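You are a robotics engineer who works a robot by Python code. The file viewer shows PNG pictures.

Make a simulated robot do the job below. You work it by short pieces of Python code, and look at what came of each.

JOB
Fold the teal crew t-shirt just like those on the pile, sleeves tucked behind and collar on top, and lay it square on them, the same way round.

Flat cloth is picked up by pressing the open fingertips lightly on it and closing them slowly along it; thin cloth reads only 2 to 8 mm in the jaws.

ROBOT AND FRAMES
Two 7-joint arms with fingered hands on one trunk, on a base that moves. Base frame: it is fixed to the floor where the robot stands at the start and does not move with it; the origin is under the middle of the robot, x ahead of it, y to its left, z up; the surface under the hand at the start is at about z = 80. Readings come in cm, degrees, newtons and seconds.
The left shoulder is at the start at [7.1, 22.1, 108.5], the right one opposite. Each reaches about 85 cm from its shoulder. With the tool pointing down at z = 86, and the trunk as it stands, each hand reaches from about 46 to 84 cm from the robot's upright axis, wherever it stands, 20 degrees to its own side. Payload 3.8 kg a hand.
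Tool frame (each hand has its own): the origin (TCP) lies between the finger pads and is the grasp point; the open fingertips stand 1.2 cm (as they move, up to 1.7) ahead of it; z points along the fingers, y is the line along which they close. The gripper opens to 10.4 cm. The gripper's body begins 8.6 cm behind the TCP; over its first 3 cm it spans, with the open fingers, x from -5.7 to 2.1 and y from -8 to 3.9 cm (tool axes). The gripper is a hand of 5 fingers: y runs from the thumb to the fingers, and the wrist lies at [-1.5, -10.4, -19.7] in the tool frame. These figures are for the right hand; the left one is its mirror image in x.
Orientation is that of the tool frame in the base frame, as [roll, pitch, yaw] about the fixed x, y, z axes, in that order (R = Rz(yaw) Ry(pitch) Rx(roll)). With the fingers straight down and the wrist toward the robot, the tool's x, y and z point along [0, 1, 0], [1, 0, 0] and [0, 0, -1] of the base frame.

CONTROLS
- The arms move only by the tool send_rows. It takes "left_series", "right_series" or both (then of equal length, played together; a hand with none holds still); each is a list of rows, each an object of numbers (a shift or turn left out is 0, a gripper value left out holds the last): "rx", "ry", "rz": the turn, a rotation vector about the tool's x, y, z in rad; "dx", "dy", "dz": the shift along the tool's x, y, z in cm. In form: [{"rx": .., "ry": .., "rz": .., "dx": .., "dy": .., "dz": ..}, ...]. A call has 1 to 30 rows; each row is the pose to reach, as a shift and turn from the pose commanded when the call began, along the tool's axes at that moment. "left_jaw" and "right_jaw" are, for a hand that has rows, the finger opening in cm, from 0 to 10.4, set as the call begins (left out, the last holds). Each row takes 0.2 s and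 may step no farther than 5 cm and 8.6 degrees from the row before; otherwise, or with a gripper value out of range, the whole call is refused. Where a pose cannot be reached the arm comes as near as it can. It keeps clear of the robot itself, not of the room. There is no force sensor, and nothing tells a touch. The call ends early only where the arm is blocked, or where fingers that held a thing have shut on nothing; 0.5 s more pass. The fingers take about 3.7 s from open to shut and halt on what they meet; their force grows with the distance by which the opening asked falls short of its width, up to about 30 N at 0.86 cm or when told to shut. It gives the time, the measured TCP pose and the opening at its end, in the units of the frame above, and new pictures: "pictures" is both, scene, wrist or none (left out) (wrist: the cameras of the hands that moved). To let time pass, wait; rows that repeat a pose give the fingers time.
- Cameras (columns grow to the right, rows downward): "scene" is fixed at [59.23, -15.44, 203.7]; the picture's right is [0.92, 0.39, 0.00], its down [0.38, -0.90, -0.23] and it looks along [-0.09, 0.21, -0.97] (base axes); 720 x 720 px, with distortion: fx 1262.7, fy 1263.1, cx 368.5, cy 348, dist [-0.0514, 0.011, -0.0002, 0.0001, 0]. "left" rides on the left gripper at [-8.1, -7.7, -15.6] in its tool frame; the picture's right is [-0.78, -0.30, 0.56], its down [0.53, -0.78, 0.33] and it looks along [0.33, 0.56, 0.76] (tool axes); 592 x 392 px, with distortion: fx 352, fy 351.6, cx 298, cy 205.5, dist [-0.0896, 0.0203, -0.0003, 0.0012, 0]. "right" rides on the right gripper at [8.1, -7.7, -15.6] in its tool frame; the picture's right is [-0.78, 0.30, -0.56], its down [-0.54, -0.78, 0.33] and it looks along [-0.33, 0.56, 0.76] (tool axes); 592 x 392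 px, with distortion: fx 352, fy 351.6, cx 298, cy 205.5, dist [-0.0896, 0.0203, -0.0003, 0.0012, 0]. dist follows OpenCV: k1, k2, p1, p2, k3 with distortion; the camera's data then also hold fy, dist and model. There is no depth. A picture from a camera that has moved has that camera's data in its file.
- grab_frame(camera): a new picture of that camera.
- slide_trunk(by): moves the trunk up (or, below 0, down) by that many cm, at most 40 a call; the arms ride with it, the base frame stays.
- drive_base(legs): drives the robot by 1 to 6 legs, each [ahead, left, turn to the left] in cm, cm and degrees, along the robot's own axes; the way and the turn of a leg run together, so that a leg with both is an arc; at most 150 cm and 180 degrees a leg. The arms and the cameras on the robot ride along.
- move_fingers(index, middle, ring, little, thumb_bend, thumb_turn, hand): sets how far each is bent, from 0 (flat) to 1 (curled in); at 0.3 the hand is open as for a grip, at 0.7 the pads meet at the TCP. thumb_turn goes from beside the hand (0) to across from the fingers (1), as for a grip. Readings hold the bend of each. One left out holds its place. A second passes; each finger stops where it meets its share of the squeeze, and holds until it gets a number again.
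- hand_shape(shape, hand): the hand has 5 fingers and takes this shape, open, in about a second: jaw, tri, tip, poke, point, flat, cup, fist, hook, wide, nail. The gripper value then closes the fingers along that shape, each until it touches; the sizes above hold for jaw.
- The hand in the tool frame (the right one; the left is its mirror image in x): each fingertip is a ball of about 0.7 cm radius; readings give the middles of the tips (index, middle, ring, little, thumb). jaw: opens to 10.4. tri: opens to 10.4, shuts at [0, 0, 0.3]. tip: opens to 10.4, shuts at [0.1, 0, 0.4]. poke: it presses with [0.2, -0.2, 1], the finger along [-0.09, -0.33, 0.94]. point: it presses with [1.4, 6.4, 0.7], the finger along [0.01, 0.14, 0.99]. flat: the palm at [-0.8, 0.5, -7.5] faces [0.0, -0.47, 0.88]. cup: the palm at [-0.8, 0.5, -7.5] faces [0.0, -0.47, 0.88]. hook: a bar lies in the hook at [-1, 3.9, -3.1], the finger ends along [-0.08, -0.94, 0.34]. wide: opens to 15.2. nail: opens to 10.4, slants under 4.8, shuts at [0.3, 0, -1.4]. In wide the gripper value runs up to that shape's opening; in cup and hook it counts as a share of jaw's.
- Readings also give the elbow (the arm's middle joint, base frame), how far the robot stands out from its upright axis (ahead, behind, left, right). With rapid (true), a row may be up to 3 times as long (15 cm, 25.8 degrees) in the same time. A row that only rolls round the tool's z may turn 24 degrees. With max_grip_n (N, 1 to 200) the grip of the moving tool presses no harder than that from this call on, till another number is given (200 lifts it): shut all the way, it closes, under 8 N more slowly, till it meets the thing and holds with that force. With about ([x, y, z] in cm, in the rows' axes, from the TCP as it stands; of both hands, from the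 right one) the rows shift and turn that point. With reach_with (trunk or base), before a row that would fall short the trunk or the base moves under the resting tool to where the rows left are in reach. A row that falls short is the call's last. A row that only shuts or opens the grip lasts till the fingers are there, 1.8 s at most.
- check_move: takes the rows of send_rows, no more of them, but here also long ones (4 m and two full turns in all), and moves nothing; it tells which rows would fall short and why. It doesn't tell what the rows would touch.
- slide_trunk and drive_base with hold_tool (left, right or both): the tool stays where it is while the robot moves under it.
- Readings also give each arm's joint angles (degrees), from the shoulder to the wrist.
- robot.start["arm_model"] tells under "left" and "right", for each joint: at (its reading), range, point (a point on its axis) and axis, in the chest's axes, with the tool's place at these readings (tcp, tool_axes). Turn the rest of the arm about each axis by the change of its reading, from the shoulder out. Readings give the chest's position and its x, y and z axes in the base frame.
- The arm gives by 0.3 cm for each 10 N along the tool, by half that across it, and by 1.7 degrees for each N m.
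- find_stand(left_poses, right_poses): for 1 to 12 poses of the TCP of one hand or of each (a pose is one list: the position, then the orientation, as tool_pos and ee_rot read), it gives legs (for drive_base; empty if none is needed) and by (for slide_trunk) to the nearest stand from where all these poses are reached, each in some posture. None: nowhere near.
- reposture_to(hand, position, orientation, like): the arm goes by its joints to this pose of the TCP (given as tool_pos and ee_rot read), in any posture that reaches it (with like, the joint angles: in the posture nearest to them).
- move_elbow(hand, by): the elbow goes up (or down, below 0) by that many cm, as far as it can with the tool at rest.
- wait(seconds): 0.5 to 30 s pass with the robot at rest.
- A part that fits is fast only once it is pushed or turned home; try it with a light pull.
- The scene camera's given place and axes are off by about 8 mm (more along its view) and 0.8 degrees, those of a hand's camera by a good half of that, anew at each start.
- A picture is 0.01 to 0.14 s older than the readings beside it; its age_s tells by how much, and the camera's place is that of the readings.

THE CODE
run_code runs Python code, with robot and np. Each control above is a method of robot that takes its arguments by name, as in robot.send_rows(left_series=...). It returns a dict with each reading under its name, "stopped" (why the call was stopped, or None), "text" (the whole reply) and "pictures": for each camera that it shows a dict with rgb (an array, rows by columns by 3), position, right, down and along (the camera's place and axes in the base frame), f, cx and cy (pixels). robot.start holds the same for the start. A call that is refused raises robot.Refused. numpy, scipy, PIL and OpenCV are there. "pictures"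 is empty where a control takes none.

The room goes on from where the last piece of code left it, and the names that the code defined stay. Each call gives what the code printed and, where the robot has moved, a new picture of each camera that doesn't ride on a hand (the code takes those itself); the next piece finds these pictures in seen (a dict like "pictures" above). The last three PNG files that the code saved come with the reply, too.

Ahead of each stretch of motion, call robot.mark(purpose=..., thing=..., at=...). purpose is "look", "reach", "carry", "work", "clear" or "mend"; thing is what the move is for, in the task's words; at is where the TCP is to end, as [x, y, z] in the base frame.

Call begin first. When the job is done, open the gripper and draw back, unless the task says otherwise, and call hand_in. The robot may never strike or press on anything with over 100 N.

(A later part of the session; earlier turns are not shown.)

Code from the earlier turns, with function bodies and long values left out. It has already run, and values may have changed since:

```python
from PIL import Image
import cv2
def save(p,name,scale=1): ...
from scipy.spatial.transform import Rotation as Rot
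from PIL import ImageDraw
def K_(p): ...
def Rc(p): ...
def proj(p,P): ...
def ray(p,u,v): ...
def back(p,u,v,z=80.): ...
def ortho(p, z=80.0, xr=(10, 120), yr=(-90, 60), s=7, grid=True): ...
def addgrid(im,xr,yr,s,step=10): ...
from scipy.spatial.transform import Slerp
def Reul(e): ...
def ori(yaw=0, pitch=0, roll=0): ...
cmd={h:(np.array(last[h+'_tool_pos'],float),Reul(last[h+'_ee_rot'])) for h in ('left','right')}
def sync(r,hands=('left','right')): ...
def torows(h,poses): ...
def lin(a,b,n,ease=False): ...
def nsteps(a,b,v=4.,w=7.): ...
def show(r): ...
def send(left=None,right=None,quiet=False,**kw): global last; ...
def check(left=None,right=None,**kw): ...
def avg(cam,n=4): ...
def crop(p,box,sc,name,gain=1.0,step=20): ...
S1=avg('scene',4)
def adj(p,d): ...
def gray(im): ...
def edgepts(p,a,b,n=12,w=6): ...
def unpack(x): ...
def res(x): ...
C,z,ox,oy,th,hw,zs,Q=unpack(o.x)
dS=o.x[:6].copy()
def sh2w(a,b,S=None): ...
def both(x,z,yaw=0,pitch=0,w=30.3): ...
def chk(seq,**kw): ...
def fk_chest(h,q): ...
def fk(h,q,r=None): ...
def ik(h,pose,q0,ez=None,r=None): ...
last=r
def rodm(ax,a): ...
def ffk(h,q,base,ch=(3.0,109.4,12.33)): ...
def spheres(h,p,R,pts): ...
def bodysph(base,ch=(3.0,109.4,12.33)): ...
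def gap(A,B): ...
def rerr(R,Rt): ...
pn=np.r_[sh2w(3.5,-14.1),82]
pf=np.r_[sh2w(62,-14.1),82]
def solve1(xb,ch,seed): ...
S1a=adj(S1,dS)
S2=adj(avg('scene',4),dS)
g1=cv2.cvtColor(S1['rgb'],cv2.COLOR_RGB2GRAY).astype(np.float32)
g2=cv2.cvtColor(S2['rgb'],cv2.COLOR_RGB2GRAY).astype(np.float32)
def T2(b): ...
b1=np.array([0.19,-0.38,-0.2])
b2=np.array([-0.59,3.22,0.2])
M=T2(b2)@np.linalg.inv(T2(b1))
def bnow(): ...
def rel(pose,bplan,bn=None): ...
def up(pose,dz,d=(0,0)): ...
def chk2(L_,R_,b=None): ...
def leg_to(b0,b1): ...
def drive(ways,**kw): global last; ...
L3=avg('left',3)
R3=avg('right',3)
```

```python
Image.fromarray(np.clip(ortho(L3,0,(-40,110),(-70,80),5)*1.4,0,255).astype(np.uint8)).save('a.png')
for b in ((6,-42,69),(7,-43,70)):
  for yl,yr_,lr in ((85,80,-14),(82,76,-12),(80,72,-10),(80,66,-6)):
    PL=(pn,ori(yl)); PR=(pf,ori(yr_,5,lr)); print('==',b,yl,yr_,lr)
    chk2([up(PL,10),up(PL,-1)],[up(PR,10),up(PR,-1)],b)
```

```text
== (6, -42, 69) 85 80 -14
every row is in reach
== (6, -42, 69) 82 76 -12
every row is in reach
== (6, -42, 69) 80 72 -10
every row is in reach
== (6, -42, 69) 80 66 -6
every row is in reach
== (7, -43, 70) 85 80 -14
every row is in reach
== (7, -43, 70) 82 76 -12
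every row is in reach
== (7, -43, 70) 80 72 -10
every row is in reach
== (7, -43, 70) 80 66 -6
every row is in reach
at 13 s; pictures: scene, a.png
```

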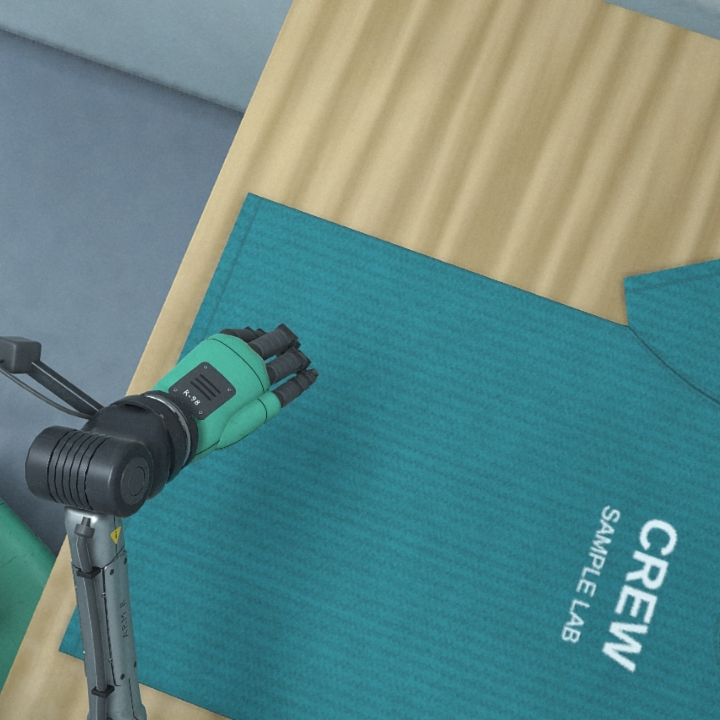

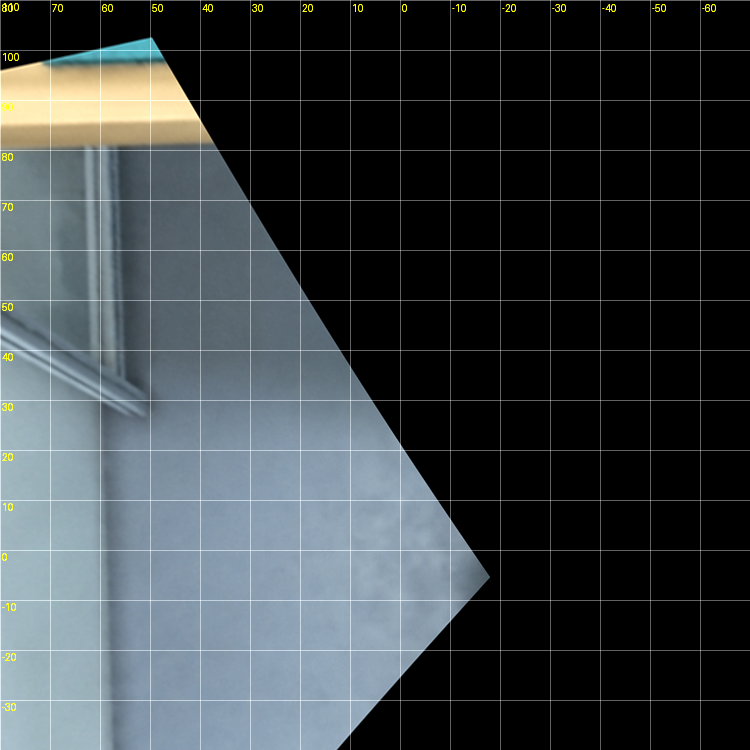

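```python
r=drive([(6.5,-42,69)])
if not r['stopped']:
    PL=(pn,ori(84)); PR=(pf,ori(78,3,-11))
    def bez(a,c,b,n,ease=True):
        out=[]; sl=Slerp([0,1],Rot.concatenate([a[1],b[1]]))
        for i in range(1,n+1):
            t=i/n
            if ease: t=0.5*t+0.5*(3*t*t-2*t**3)
            out.append(((1-t)**2*np.array(a[0])+2*t*(1-t)*np.array(c)+t*t*np.array(b[0]),sl(t)))
        return out
    n=16
    aL=bez(cmd['left'],[31,-12,103],up(PL,6),n); aR=bez(cmd['right'],[84,-14,102],up(PR,6),n)
    r_=chk2(aL,aR)
```

```text
legs [[2.8, -11.7, 0.6]]
stopped None
time_s 15.0
left_tool_pos [2.09, 3.96, 105.63]
left_ee_rot [-180.0, -0.3, 159.4]
left_gripper_width 10.38
left_joint angles [104.9, 69.8, -56.4, 134.8, 82.4, -99.0, 61.2]
left_elbow [-32.3, -6.8, 110.8]
right_tool_pos [52.77, -4.52, 105.01]
right_ee_rot [-179.8, -0.2, 159.2]
right_gripper_width 10.38
right_joint angles [81.0, 66.6, -36.4, 112.9, 71.2, -95.4, 35.2]
right_elbow [58.41, -40.7, 106.0]
robot x, y, heading [6.16, -42.14, 69.0]
trunk travel left (down, up) [-17.0, 28.6]
chest position [7.24, -39.33, 109.41]
every row is in reach
at 15 s; pictures: scene
```

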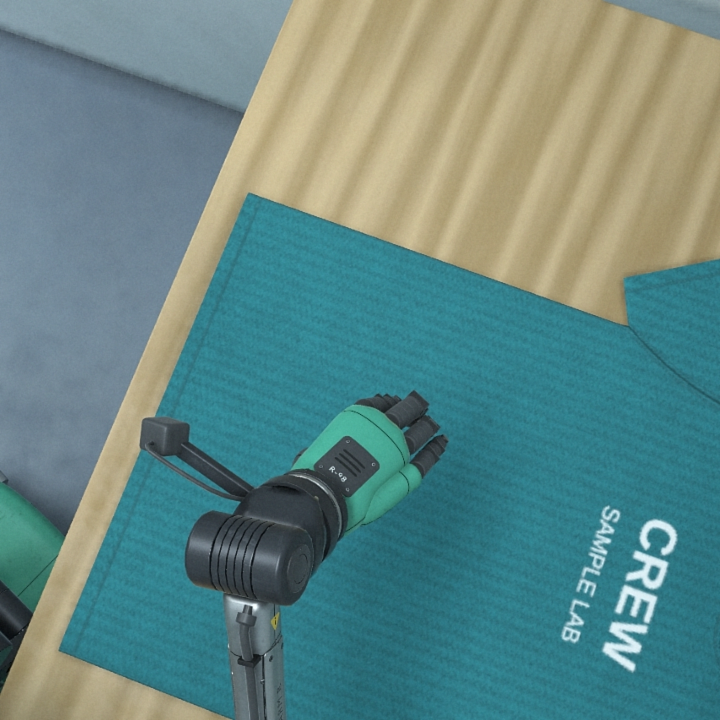

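```python
r=send(aL,aR,left_jaw=4.0,right_jaw=4.0)
print(r['left_fingertips'],r['right_fingertips'],r['left_bend'],r['right_bend'])
L4=avg('left',3); R4=avg('right',3); S4=adj(avg('scene',2),dS); save(L4,'l.png',2); save(R4,'r.png',2)
```

```text
stopped None
time_s 18.8
left_tool_pos [35.06, -18.19, 87.93]
left_ee_rot [-179.9, -0.1, 173.9]
left_gripper_width 4.11
left_joint angles [114.0, -17.0, -96.3, 100.1, 71.5, -103.0, 129.9]
left_elbow [8.19, -6.98, 113.7]
right_tool_pos [93.58, -16.57, 87.92]
right_ee_rot [176.8, 11.0, 167.2]
right_gripper_width 4.14
right_joint angles [80.2, 63.0, -33.6, 26.1, 80.4, -64.6, -61.1]
right_elbow [58.19, -39.1, 105.29]
robot x, y, heading [6.15, -42.14, 69.0]
trunk travel left (down, up) [-17.0, 28.6]
chest position [7.31, -39.33, 109.39]
[[-0.53, 2.71, 0.41], [1.14, 2.7, 0.35], [2.72, 2.78, 0.04], [4.33, 2.94, -1.12], [0.0, -2.74, 0.24]] [[0.62, 2.7, 0.38], [-1.13, 2.7, 0.37], [-2.69, 2.8, 0.02], [-4.3, 2.96, -1.21], [-0.01, -2.8, 0.35]] [0.55, 0.55, 0.54, 0.54, 0.54, 1.0] [0.55, 0.55, 0.55, 0.54, 0.53, 1.0]
at 19 s; pictures: scene, l.png, r.png
```

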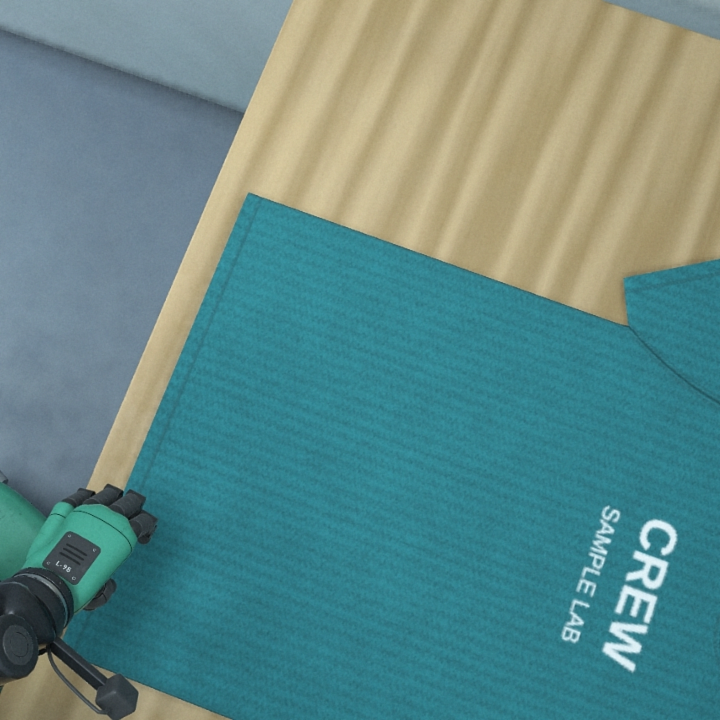

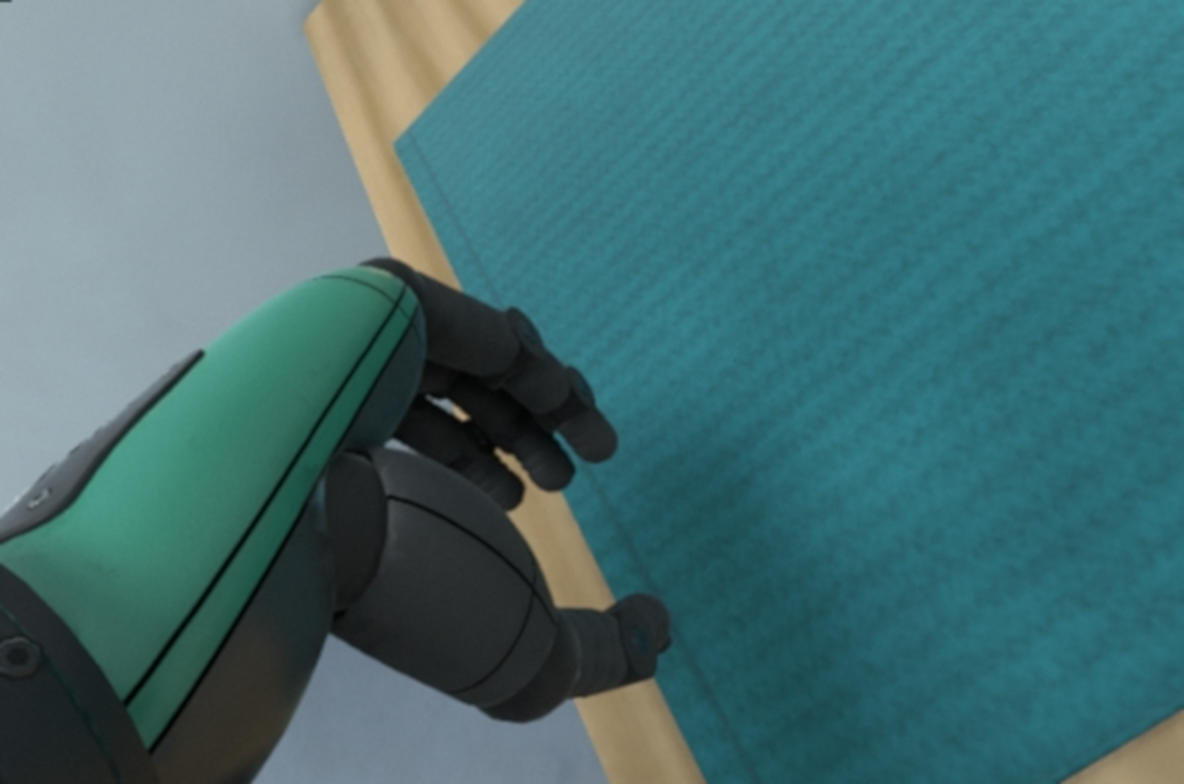

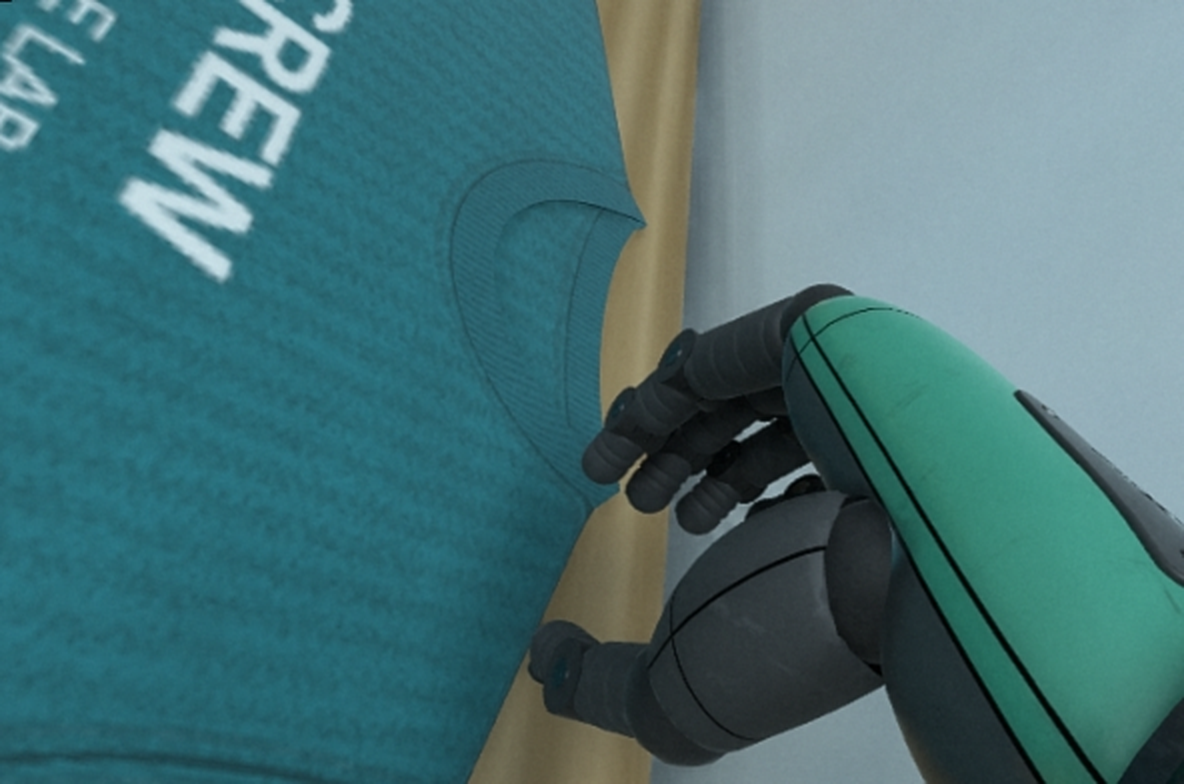

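```python
def drawshirt(im,xr,yr,s,S=None,extra=()):
    I=Image.fromarray(im); d=ImageDraw.Draw(I)
    f=lambda P:((yr[1]-P[1])*s,(xr[1]-P[0])*s)
    half=[(0,hw),tuple(Q['arm']),tuple(Q['low']),tuple(Q['tip']),tuple(Q['sh']),tuple(Q['neck'])]
    pts=half+[(a,-b) for a,b in half[::-1]]+[half[0]]
    d.line([f(sh2w(a,b,S)) for a,b in pts],fill=(255,0,0))
    for P in extra:
        u,v=f(P); d.ellipse([u-4,v-4,u+4,v+4],outline=(255,255,0))
    return np.array(I)
ims=[]
for p,xr,yr in ((L4,(22,62),(-35,30)),(R4,(68,108),(-35,30))):
    ims.append(drawshirt(ortho(p,80.8,xr,yr,16),xr,yr,16,extra=(pn,pf)))
Image.fromarray(np.vstack(ims[::-1])).save('a.png')
# scale of print in R4 against the scene picture gives the height
xr=(72,88); yr=(-12,8); s=20
oS=cv2.GaussianBlur(gray(ortho(S1a,80.86,xr,yr,s,False)),(0,0),1)
for z_ in (79.8,80.2,80.6,81.0,81.4):
    oo=cv2.GaussianBlur(gray(ortho(R4,z_,xr,yr,s,False)),(0,0),2); mask=(cv2.erode((ortho(R4,z_,xr,yr,s,False).sum(2)>0).astype(np.uint8),np.ones((11,11))))
    W=np.eye(2,3,dtype=np.float32)
    try:
        cc,W=cv2.findTransformECC(cv2.GaussianBlur(oS,(0,0),8),cv2.GaussianBlur(oo,(0,0),8),W,cv2.MOTION_TRANSLATION,(3,100,1e-6),mask,5)
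        cc,W=cv2.findTransformECC(oS,oo,W,cv2.MOTION_AFFINE,(3,100,1e-6),mask,5); c=np.array([200,160,1]); print(z_,round(cc,3),W[:,:2].round(3).tolist(),(-(W@c-c[:2])/s)[::-1].round(2))
    except Exception as e: print(z_,'fail')
crop(R4,(200,60,340,270),6,'b.png',1.8)
```

```text
79.8 0.994 [[1.0670000314712524, -0.003000000026077032], [0.00800000037997961, 1.0499999523162842]] [0.19 0.5 ]
80.2 0.992 [[1.0470000505447388, -0.003000000026077032], [0.00800000037997961, 1.031000018119812]] [0.21 0.11]
80.6 0.988 [[1.0269999504089355, -0.003000000026077032], [0.007000000216066837, 1.0110000371932983]] [ 0.23 -0.29]
81.0 0.987 [[1.0069999694824219, -0.003000000026077032], [0.007000000216066837, 0.9909999966621399]] [ 0.24 -0.68]
81.4 0.985 [[0.9869999885559082, -0.003000000026077032], [0.007000000216066837, 0.9710000157356262]] [ 0.26 -1.08]
at 19 s; pictures: a.png, b.png
```

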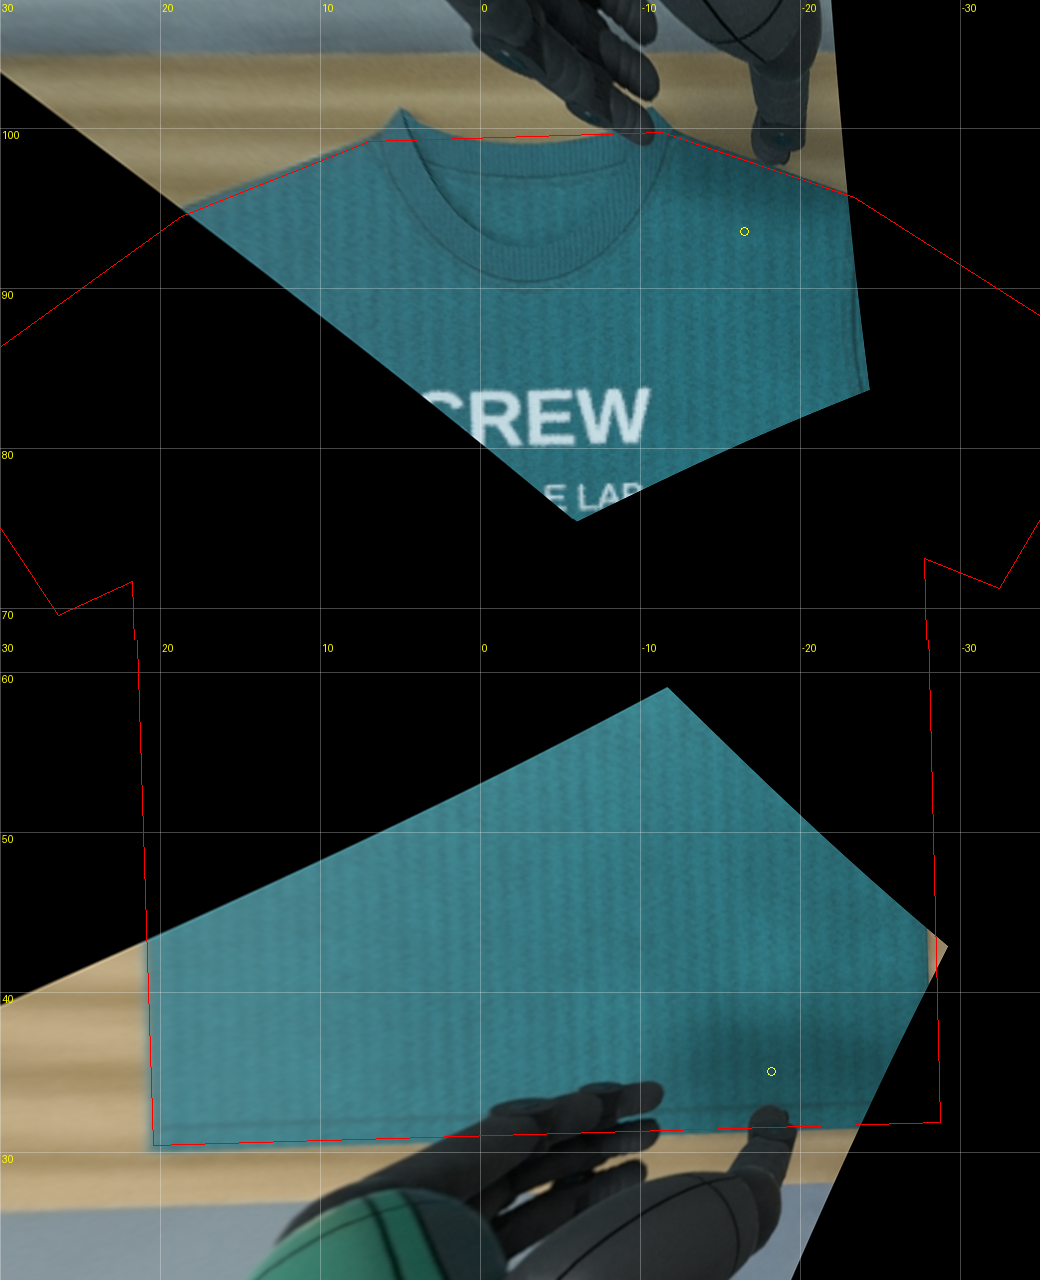

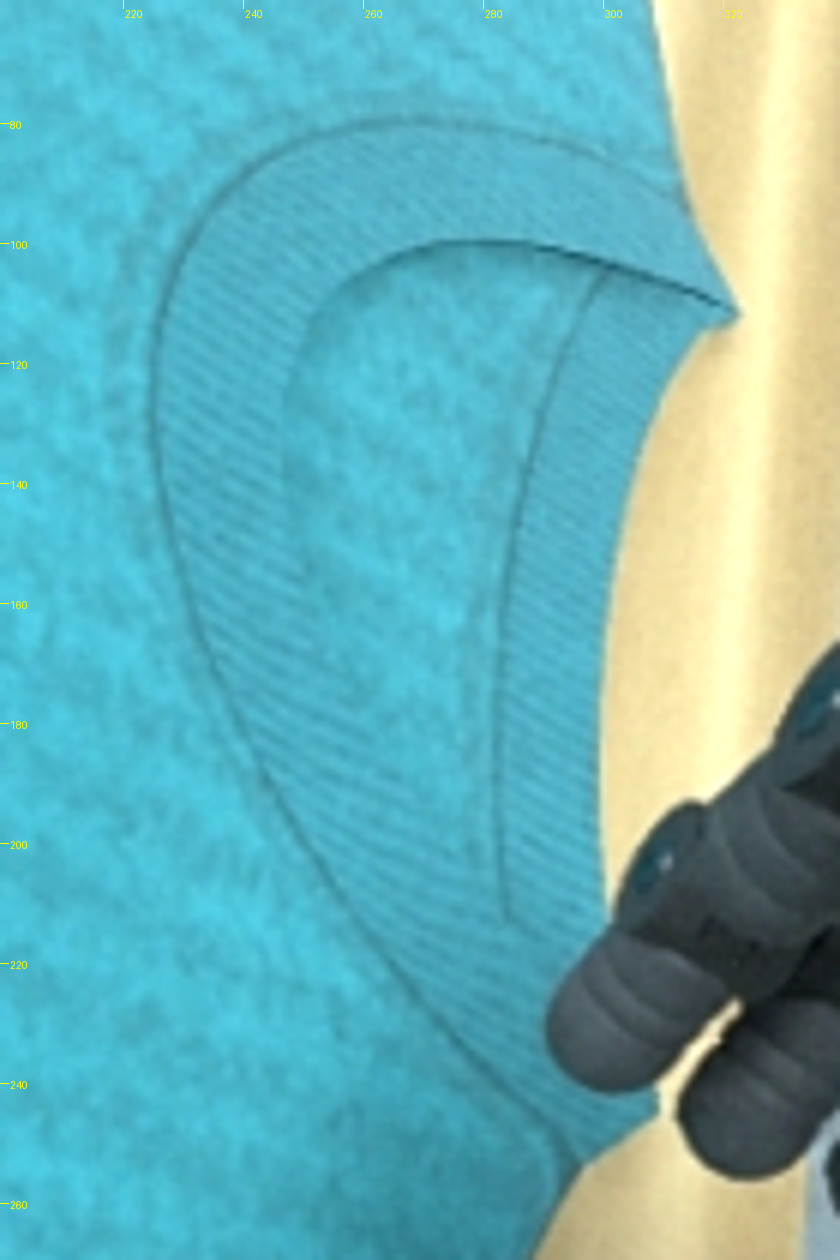

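```python
PL=(np.array([34.8,-17.8,82.0]),ori(84,0.5)); PR=(np.array([93.9,-16.5,82.0]),ori(78,1.5,-9))
aL=lin(cmd['left'],PL,5,True); aR=lin(cmd['right'],PR,5,True)
r_=chk2(aL+[up(PL,-1)],aR+[up(PR,-1)])
def st(r):
    for h in('left','right'):
        print(h,'dev',(np.array(r[h+'_tool_pos'])-cmd[h][0]).round(2),'rot',rerr(Reul(r[h+'_ee_rot']).as_matrix(),cmd[h][1].as_matrix()).round(1),'z',r[h+'_tool_pos'][2],'w',r[h+'_gripper_width'],r[h+'_fingertips'])
if r_['every row is in reach'] if 'every row is in reach' in r_ else False:
    pass
if 'every row is in reach' in r_['text']:
    r=send(aL,aR,quiet=True); st(r)
    L5=avg('left',2); R5=avg('right',2); crop(L5,(200,150,420,370),4,'l.png',1.6); crop(R5,(180,150,400,370),4,'r.png',1.6)
```

```text
right hand would fall short: row 3, 4, 5, 6 (row 3: the arm is stretched; short by 1.3 cm and 1.0 degrees; the last pose is in reach with the trunk moved by -5.0 cm; with reach_with the robot looks for a place from which the rows are in reach)
at 19 s; pictures: scene
```

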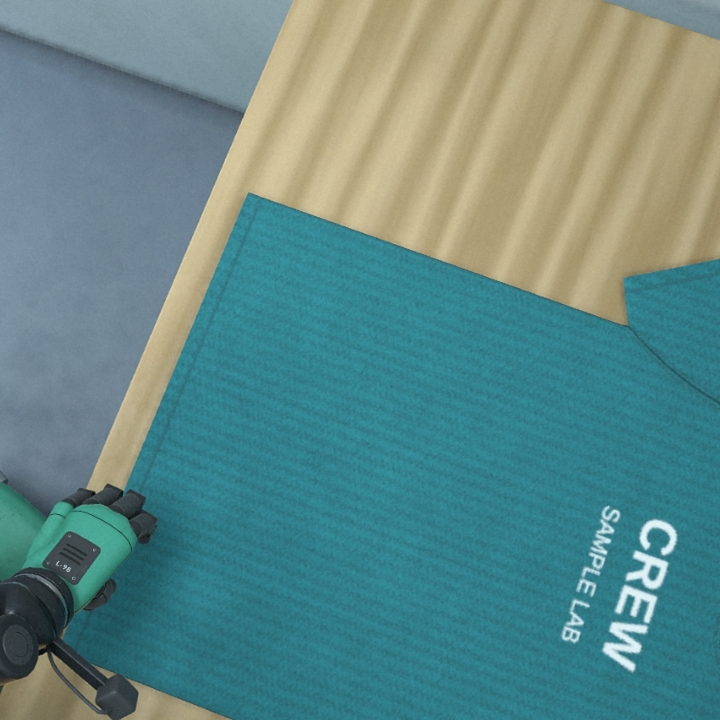

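```python
ok=lambda r:'every row is in reach' in r['text']
for yw,ln in ((76,-12),(75,-13),(74,-14)):
    PR=(np.array([93.7,-16.5,82.0]),ori(yw,1.5,ln)); aR=lin(cmd['right'],PR,5,True)
    r_=chk2(aL+[up(PL,-1.2),up(PL,-1.2)],aR+[up(PR,-1.2),up(PR,-1.2,(0.5,0))])
    if ok(r_): break
print(yw,ln)
if ok(r_):
    r=send(aL,aR,quiet=True); st(r); print(r['right_joint angles'],r['left_joint angles'])
    L5=avg('left',2); R5=avg('right',2); crop(L5,(200,150,420,370),4,'l.png',1.6); crop(R5,(180,150,400,370),4,'r.png',1.6)
```

```text
right hand would fall short: row 7 (row 7: the arm is stretched; short by 0.4 cm and 0.0 degrees; the last pose is in reach with the trunk moved by -5.0 cm; with reach_with the robot looks for a place from which the rows are in reach)
every row is in reach
75 -13
left dev [ 0.02 -0.04  0.07] rot [ 0.1 -0.  -0.2] z 82.07 w 4.11 [[-0.53, 2.71, 0.41], [1.14, 2.7, 0.35], [2.72, 2.78, 0.04], [4.33, 2.94, -1.12], [0.0, -2.74, 0.24]]
right dev [ 0.01 -0.04 -0.03] rot [ 0.2  0.1 -0.1] z 81.97 w 4.14 [[0.62, 2.7, 0.38], [-1.13, 2.7, 0.37], [-2.69, 2.8, 0.02], [-4.3, 2.96, -1.21], [-0.01, -2.8, 0.35]]
[70.5, 62.0, -32.8, 27.9, 82.3, -56.2, -58.9] [96.2, -15.8, -98.5, 99.5, 54.0, -108.5, 127.5]
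at 20 s; pictures: scene, l.png, r.png
```

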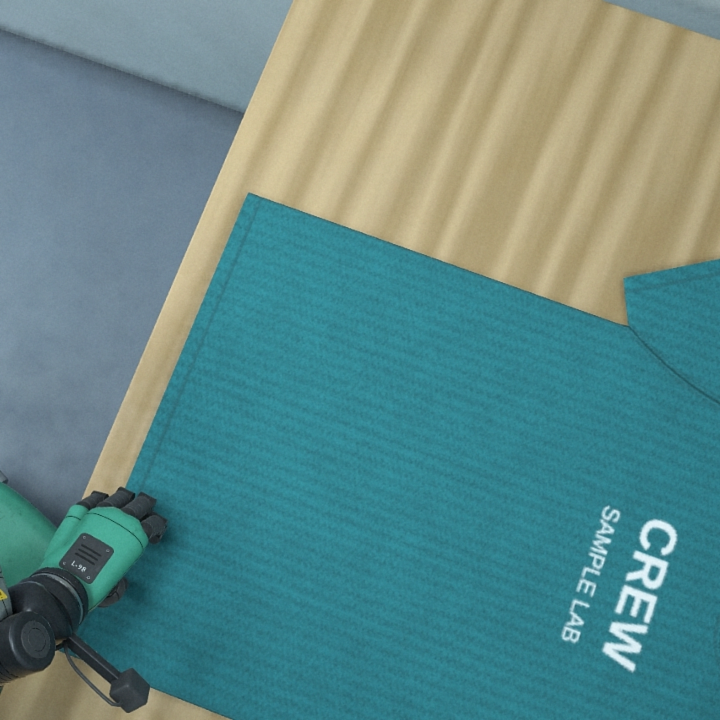

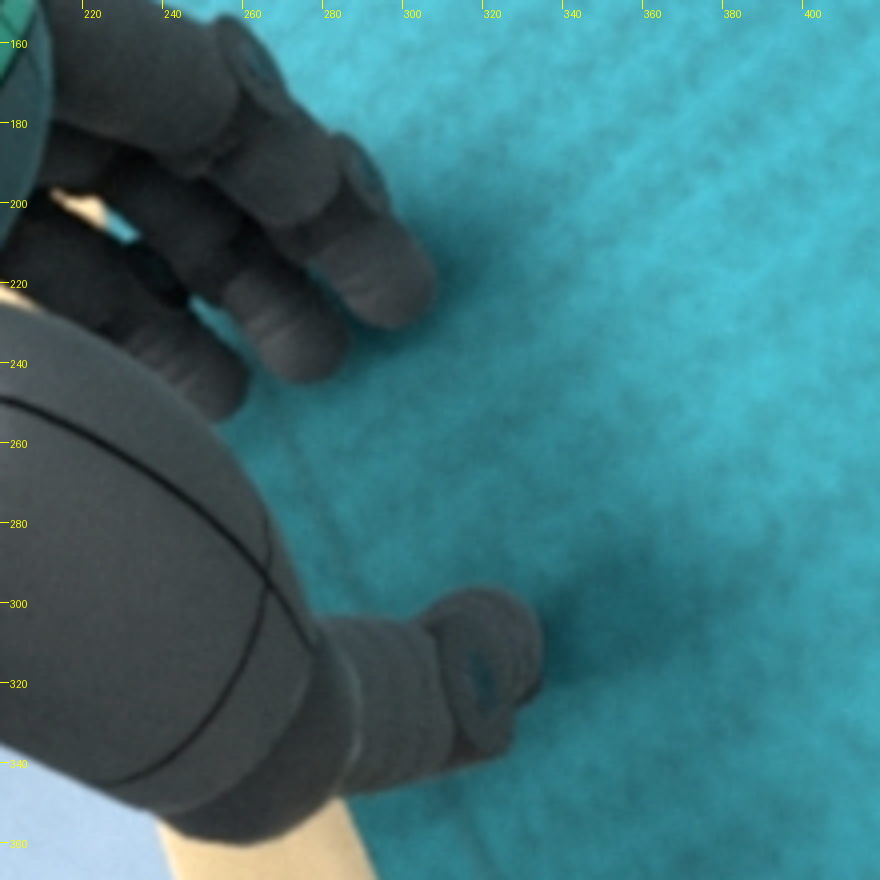

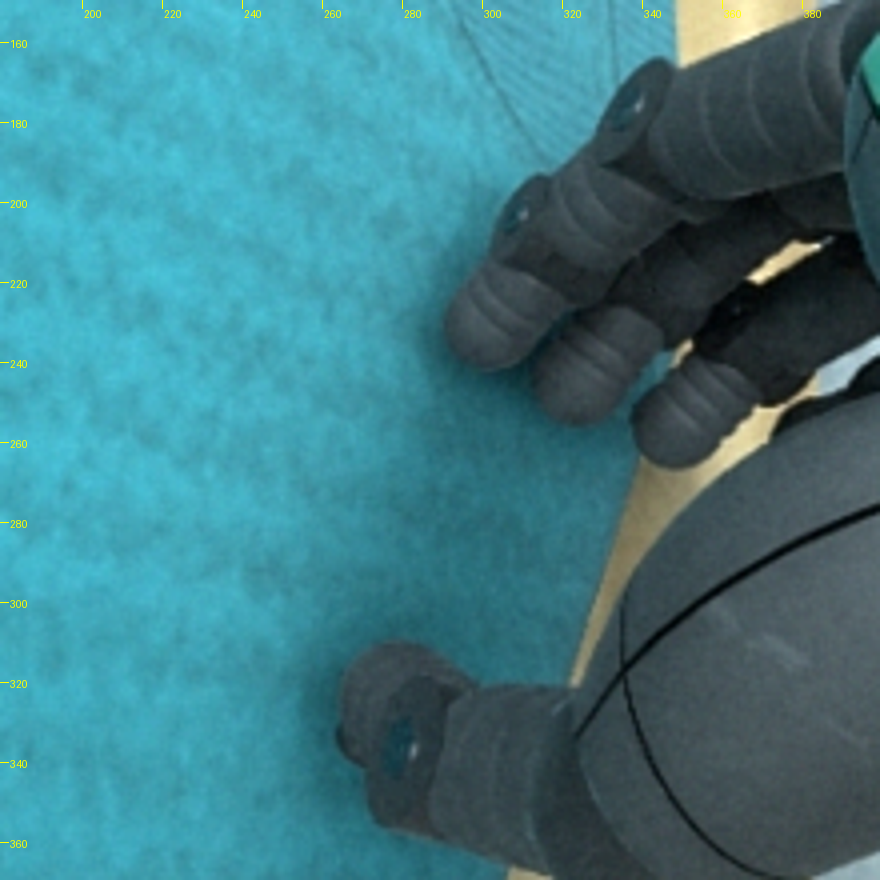

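```python
def down(dl,dr,**kw):
    return send([up(cmd['left'],-dl)],[up(cmd['right'],-dr)],quiet=True,**kw)
r=down(0.6,0.6); st(r)
```

```text
left dev [ 0.04 -0.04  0.05] rot [ 0.  -0.  -0.2] z 81.45 w 4.11 [[-0.53, 2.71, 0.41], [1.14, 2.7, 0.35], [2.72, 2.78, 0.04], [4.33, 2.94, -1.12], [0.0, -2.74, 0.24]]
right dev [ 0.01 -0.03  0.1 ] rot [ 0.1 -0.  -0.1] z 81.5 w 4.14 [[0.62, 2.7, 0.38], [-1.13, 2.7, 0.37], [-2.69, 2.8, 0.02], [-4.3, 2.96, -1.21], [-0.01, -2.8, 0.35]]
at 21 s; pictures: scene
```

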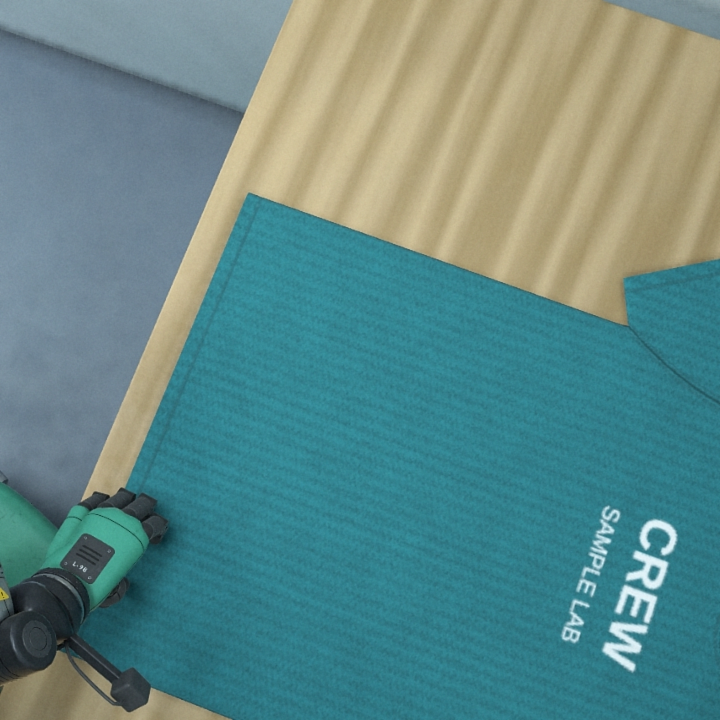

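```python
L6=avg('left',2); R6=avg('right',2)
r=down(0.4,0.3); st(r)
L7=avg('left',2); R7=avg('right',2)
def flowshift(a,b,box):
    ga=cv2.cvtColor(a['rgb'],cv2.COLOR_RGB2GRAY).astype(np.float32)[box[1]:box[3],box[0]:box[2]]; gb=cv2.cvtColor(b['rgb'],cv2.COLOR_RGB2GRAY).astype(np.float32)[box[1]:box[3],box[0]:box[2]]
    ga-=cv2.GaussianBlur(ga,(0,0),6); gb-=cv2.GaussianBlur(gb,(0,0),6)
    m=cv2.matchTemplate(cv2.resize(gb,None,fx=4,fy=4,interpolation=cv2.INTER_CUBIC),cv2.resize(ga,None,fx=4,fy=4,interpolation=cv2.INTER_CUBIC)[60:-60,60:-60],cv2.TM_CCOEFF_NORMED)
    j,i=np.unravel_index(m.argmax(),m.shape); return (i-60)/4,(j-60)/4,round(float(m.max()),2)
print('L',flowshift(L5,L6,(350,180,470,300)),flowshift(L6,L7,(350,180,470,300)))
print('R',flowshift(R5,R6,(130,180,250,300)),flowshift(R6,R7,(130,180,250,300)))
crop(L7,(200,150,420,370),4,'l.png',1.6); crop(R7,(180,150,400,370),4,'r.png',1.6)
```

```text
left dev [-0.02 -0.01  0.29] rot [ 0.1 -0.1 -0.2] z 81.29 w 4.14 [[-0.53, 2.71, 0.41], [1.14, 2.7, 0.35], [2.72, 2.78, 0.04], [4.33, 2.94, -1.12], [-0.15, -2.81, 0.29]]
right dev [-0.04 -0.04  0.42] rot [ 0.1 -0.  -0.2] z 81.52 w 3.84 [[0.62, 2.7, 0.38], [-1.13, 2.7, 0.37], [-2.69, 2.8, 0.02], [-4.3, 2.96, -1.21], [-0.17, -2.72, 0.26]]
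L (np.float64(-4.25), np.float64(-4.0), 0.83) (np.float64(-0.75), np.float64(-0.75), 0.86)
R (np.float64(4.75), np.float64(-1.0), 0.78) (np.float64(2.25), np.float64(1.25), 0.78)
at 22 s; pictures: scene, l.png, r.png
```

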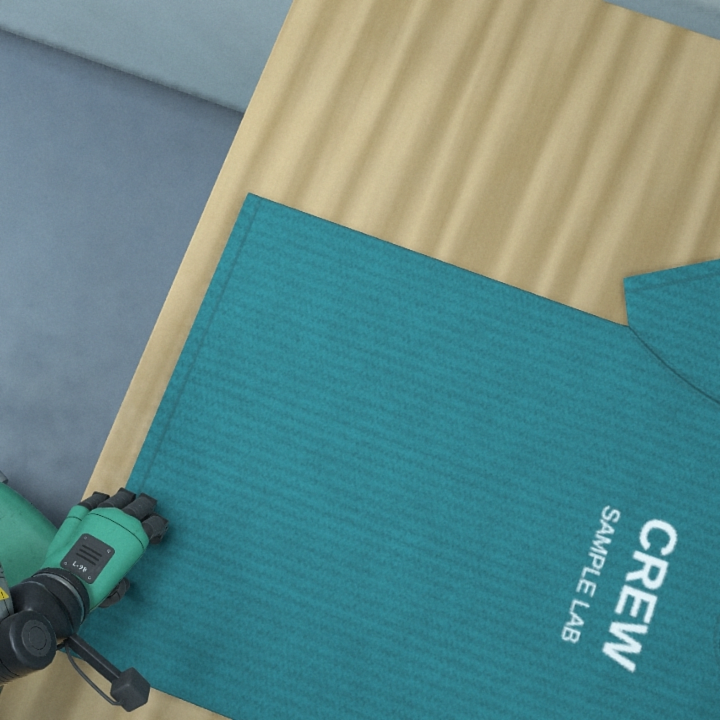

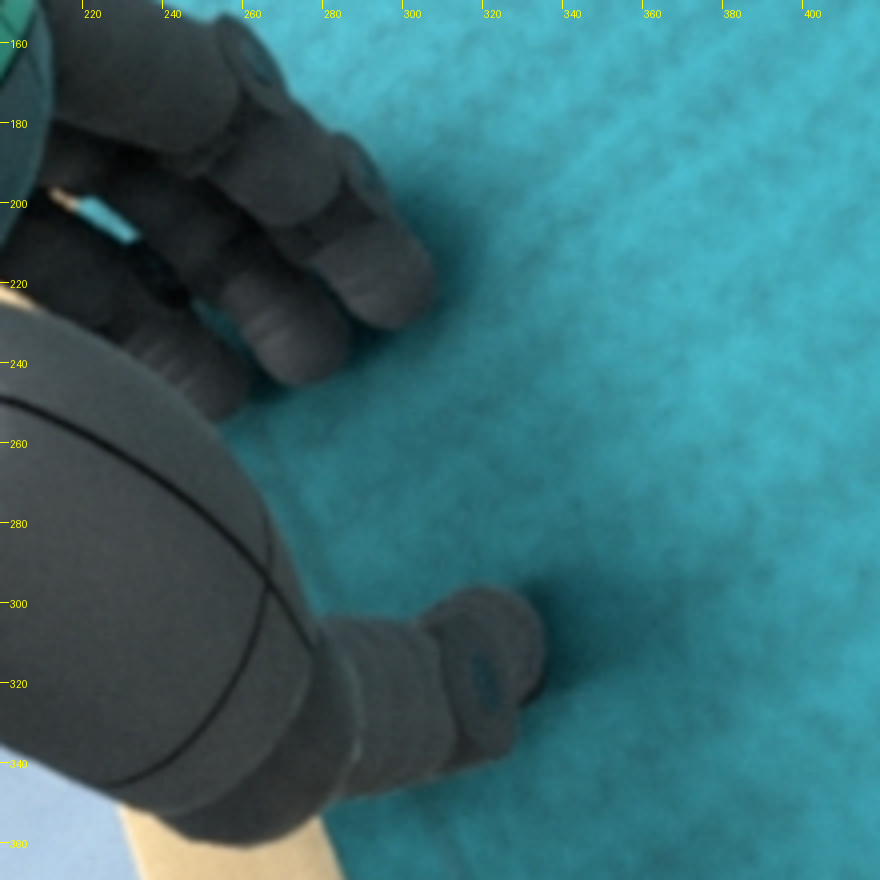

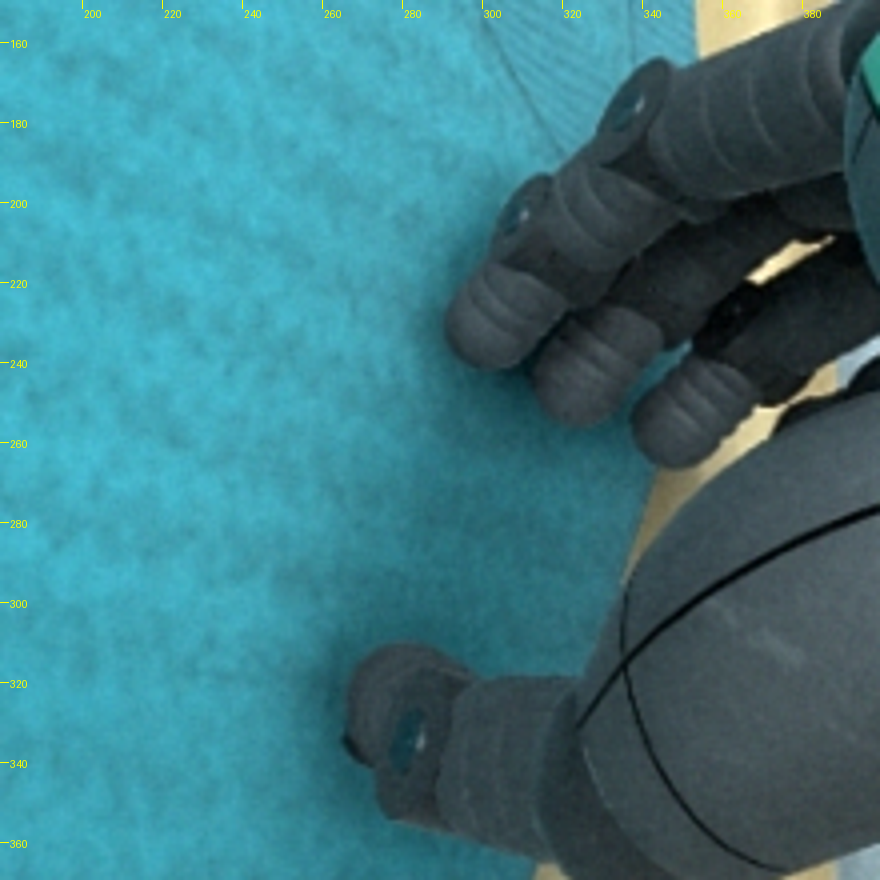

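```python
robot.mark(purpose='work',thing='the teal crew t-shirt: fold the right side and sleeve behind',at=[34,-54,82])
r=send([cmd['left']],[cmd['right']],quiet=True,left_jaw=0,right_jaw=0); st(r); print(r['time_s'],r['left_bend'],r['right_bend'])
L8=avg('left',2); R8=avg('right',2); save(L8,'l.png',2); save(R8,'r.png',2)
```

```text
left dev [-0.01 -0.03  0.37] rot [ 0.2 -0.2 -0.2] z 81.37 w 0.0 [[-0.71, 0.44, 0.5], [1.03, 0.58, 0.41], [2.66, 0.02, 0.11], [4.33, 0.09, -1.24], [-0.02, -0.84, 0.39]]
right dev [-0.04 -0.07  0.39] rot [ 0.5 -0.  -0.1] z 81.49 w 0.0 [[0.74, 0.22, 0.46], [-1.3, 0.26, 0.33], [-2.68, 0.0, 0.04], [-4.35, 0.28, -1.22], [-0.23, -0.89, 0.43]]
24.5 [0.68, 0.7, 0.72, 0.72, 0.7, 1.0] [0.7, 0.71, 0.71, 0.72, 0.7, 1.0]
at 25 s; pictures: scene, l.png, r.png
```

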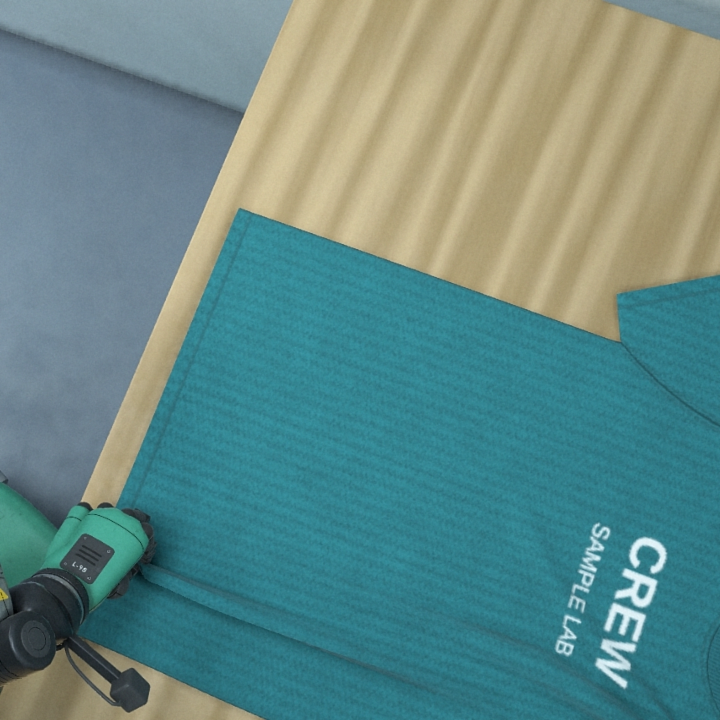

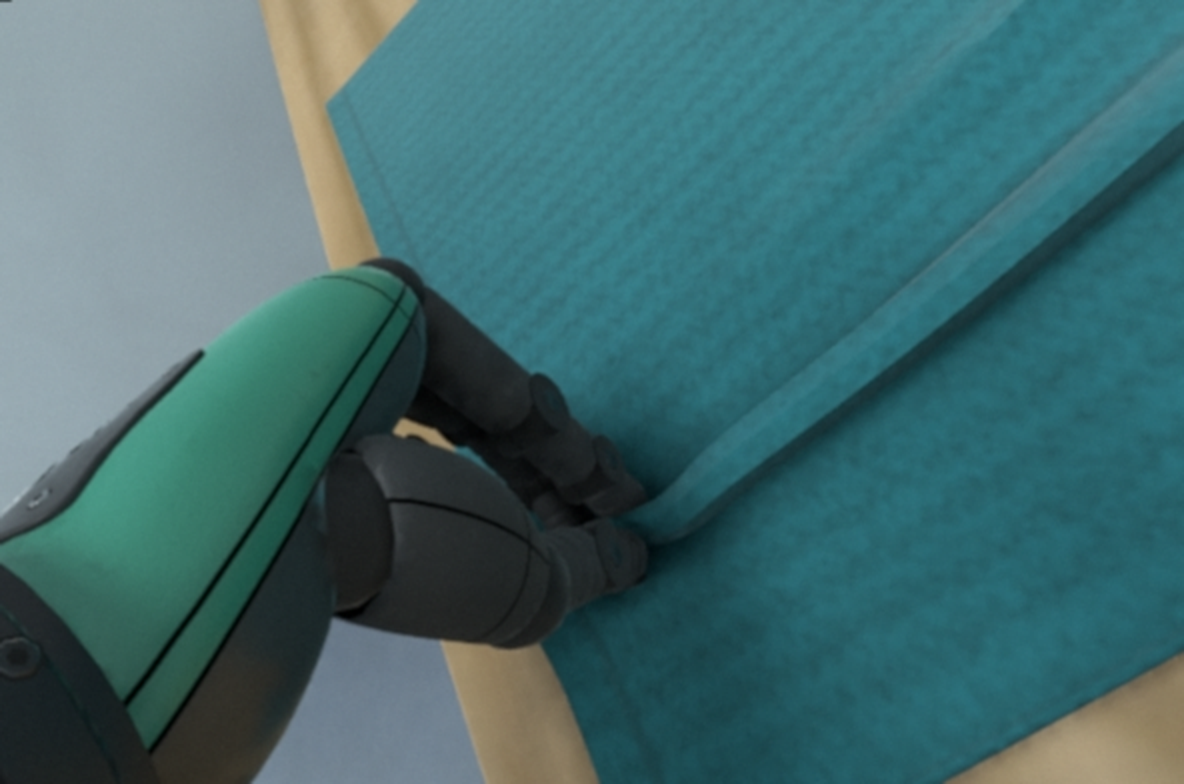

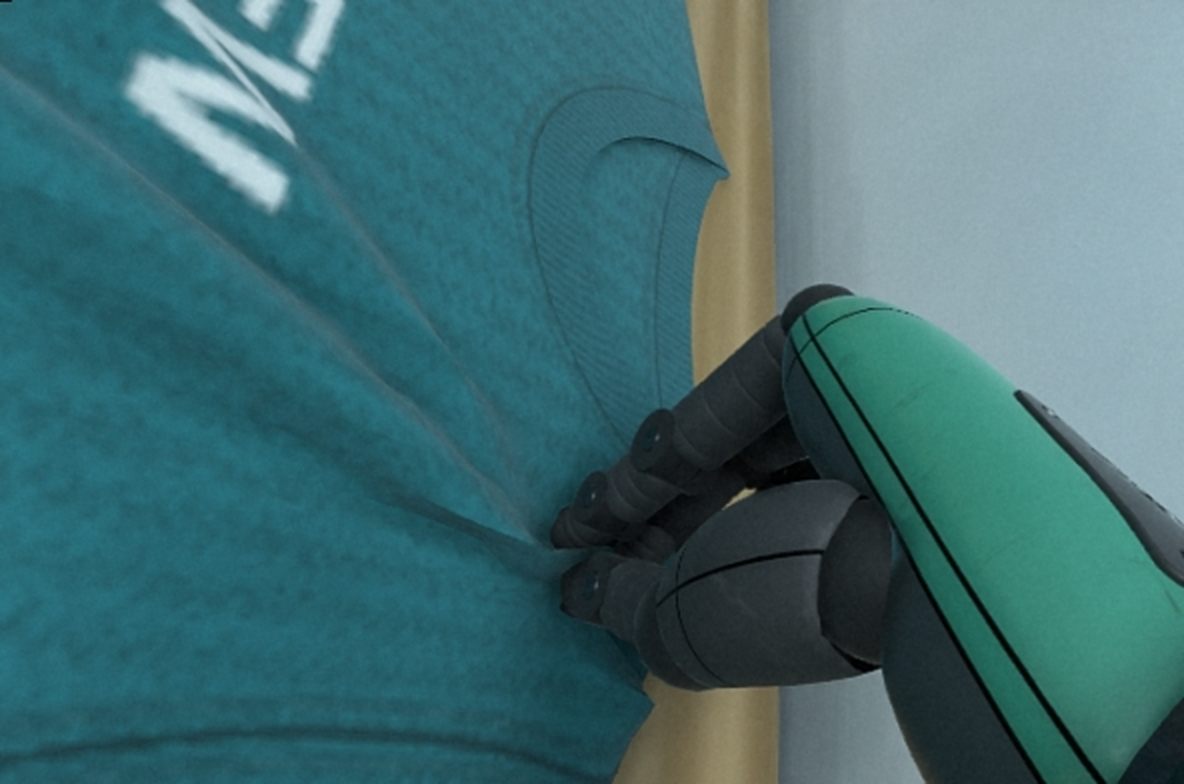

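```python
D0=np.linalg.norm((PR[0]-PL[0])[:2]); print(D0)
def crest(c,phi,z,D,yl=-7,yr=-10,pitch=0,rl=0,rr=-6,dz=0):
    # c: middle of the held line, phi: world direction left hand -> right hand; hand yaws are relative to the line's normal
    u=np.array([np.cos(np.radians(phi)),np.sin(np.radians(phi))]); c=np.array(c,float)
    Z=Rot.from_euler('z',phi+90,degrees=True)*Rot.from_euler('y',-pitch,degrees=True)
    return ((np.r_[c-u*D/2,z-dz/2],Z*ori(yl,0,rl)),(np.r_[c+u*D/2,z+dz/2],Z*ori(yr,0,rr)))
A=crest((63.3,-14.8),-0.5,92,D0,-7,-15,2,0,-12)
aL=bez(cmd['left'],cmd['left'][0]+[0,0,5],A[0],6); aR=bez(cmd['right'],cmd['right'][0]+[0,0,5],A[1],6)
if ok(chk2(aL,aR)):
    r=send(aL,aR,quiet=True); st(r)
    L9=avg('left',2); R9=avg('right',2); save(L9,'l.png',2); save(R9,'r.png',2)
```

```text
58.91434460299122
every row is in reach
left dev [ 0.09 -0.06  0.02] rot [-0.4  0.1 -0. ] z 92.02 w 0.0 [[-0.66, 0.63, 0.53], [0.8, 0.64, 0.39], [2.66, 0.02, 0.11], [4.33, 0.09, -1.24], [0.04, -0.88, 0.41]]
right dev [-0.03 -0.03  0.  ] rot [-0.4  0.1 -0.1] z 92.0 w 0.0 [[0.72, 0.27, 0.37], [-1.32, 0.36, 0.43], [-2.68, 0.0, 0.04], [-4.35, 0.28, -1.22], [-0.21, -0.78, 0.38]]
at 27 s; pictures: scene, l.png, r.png
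```

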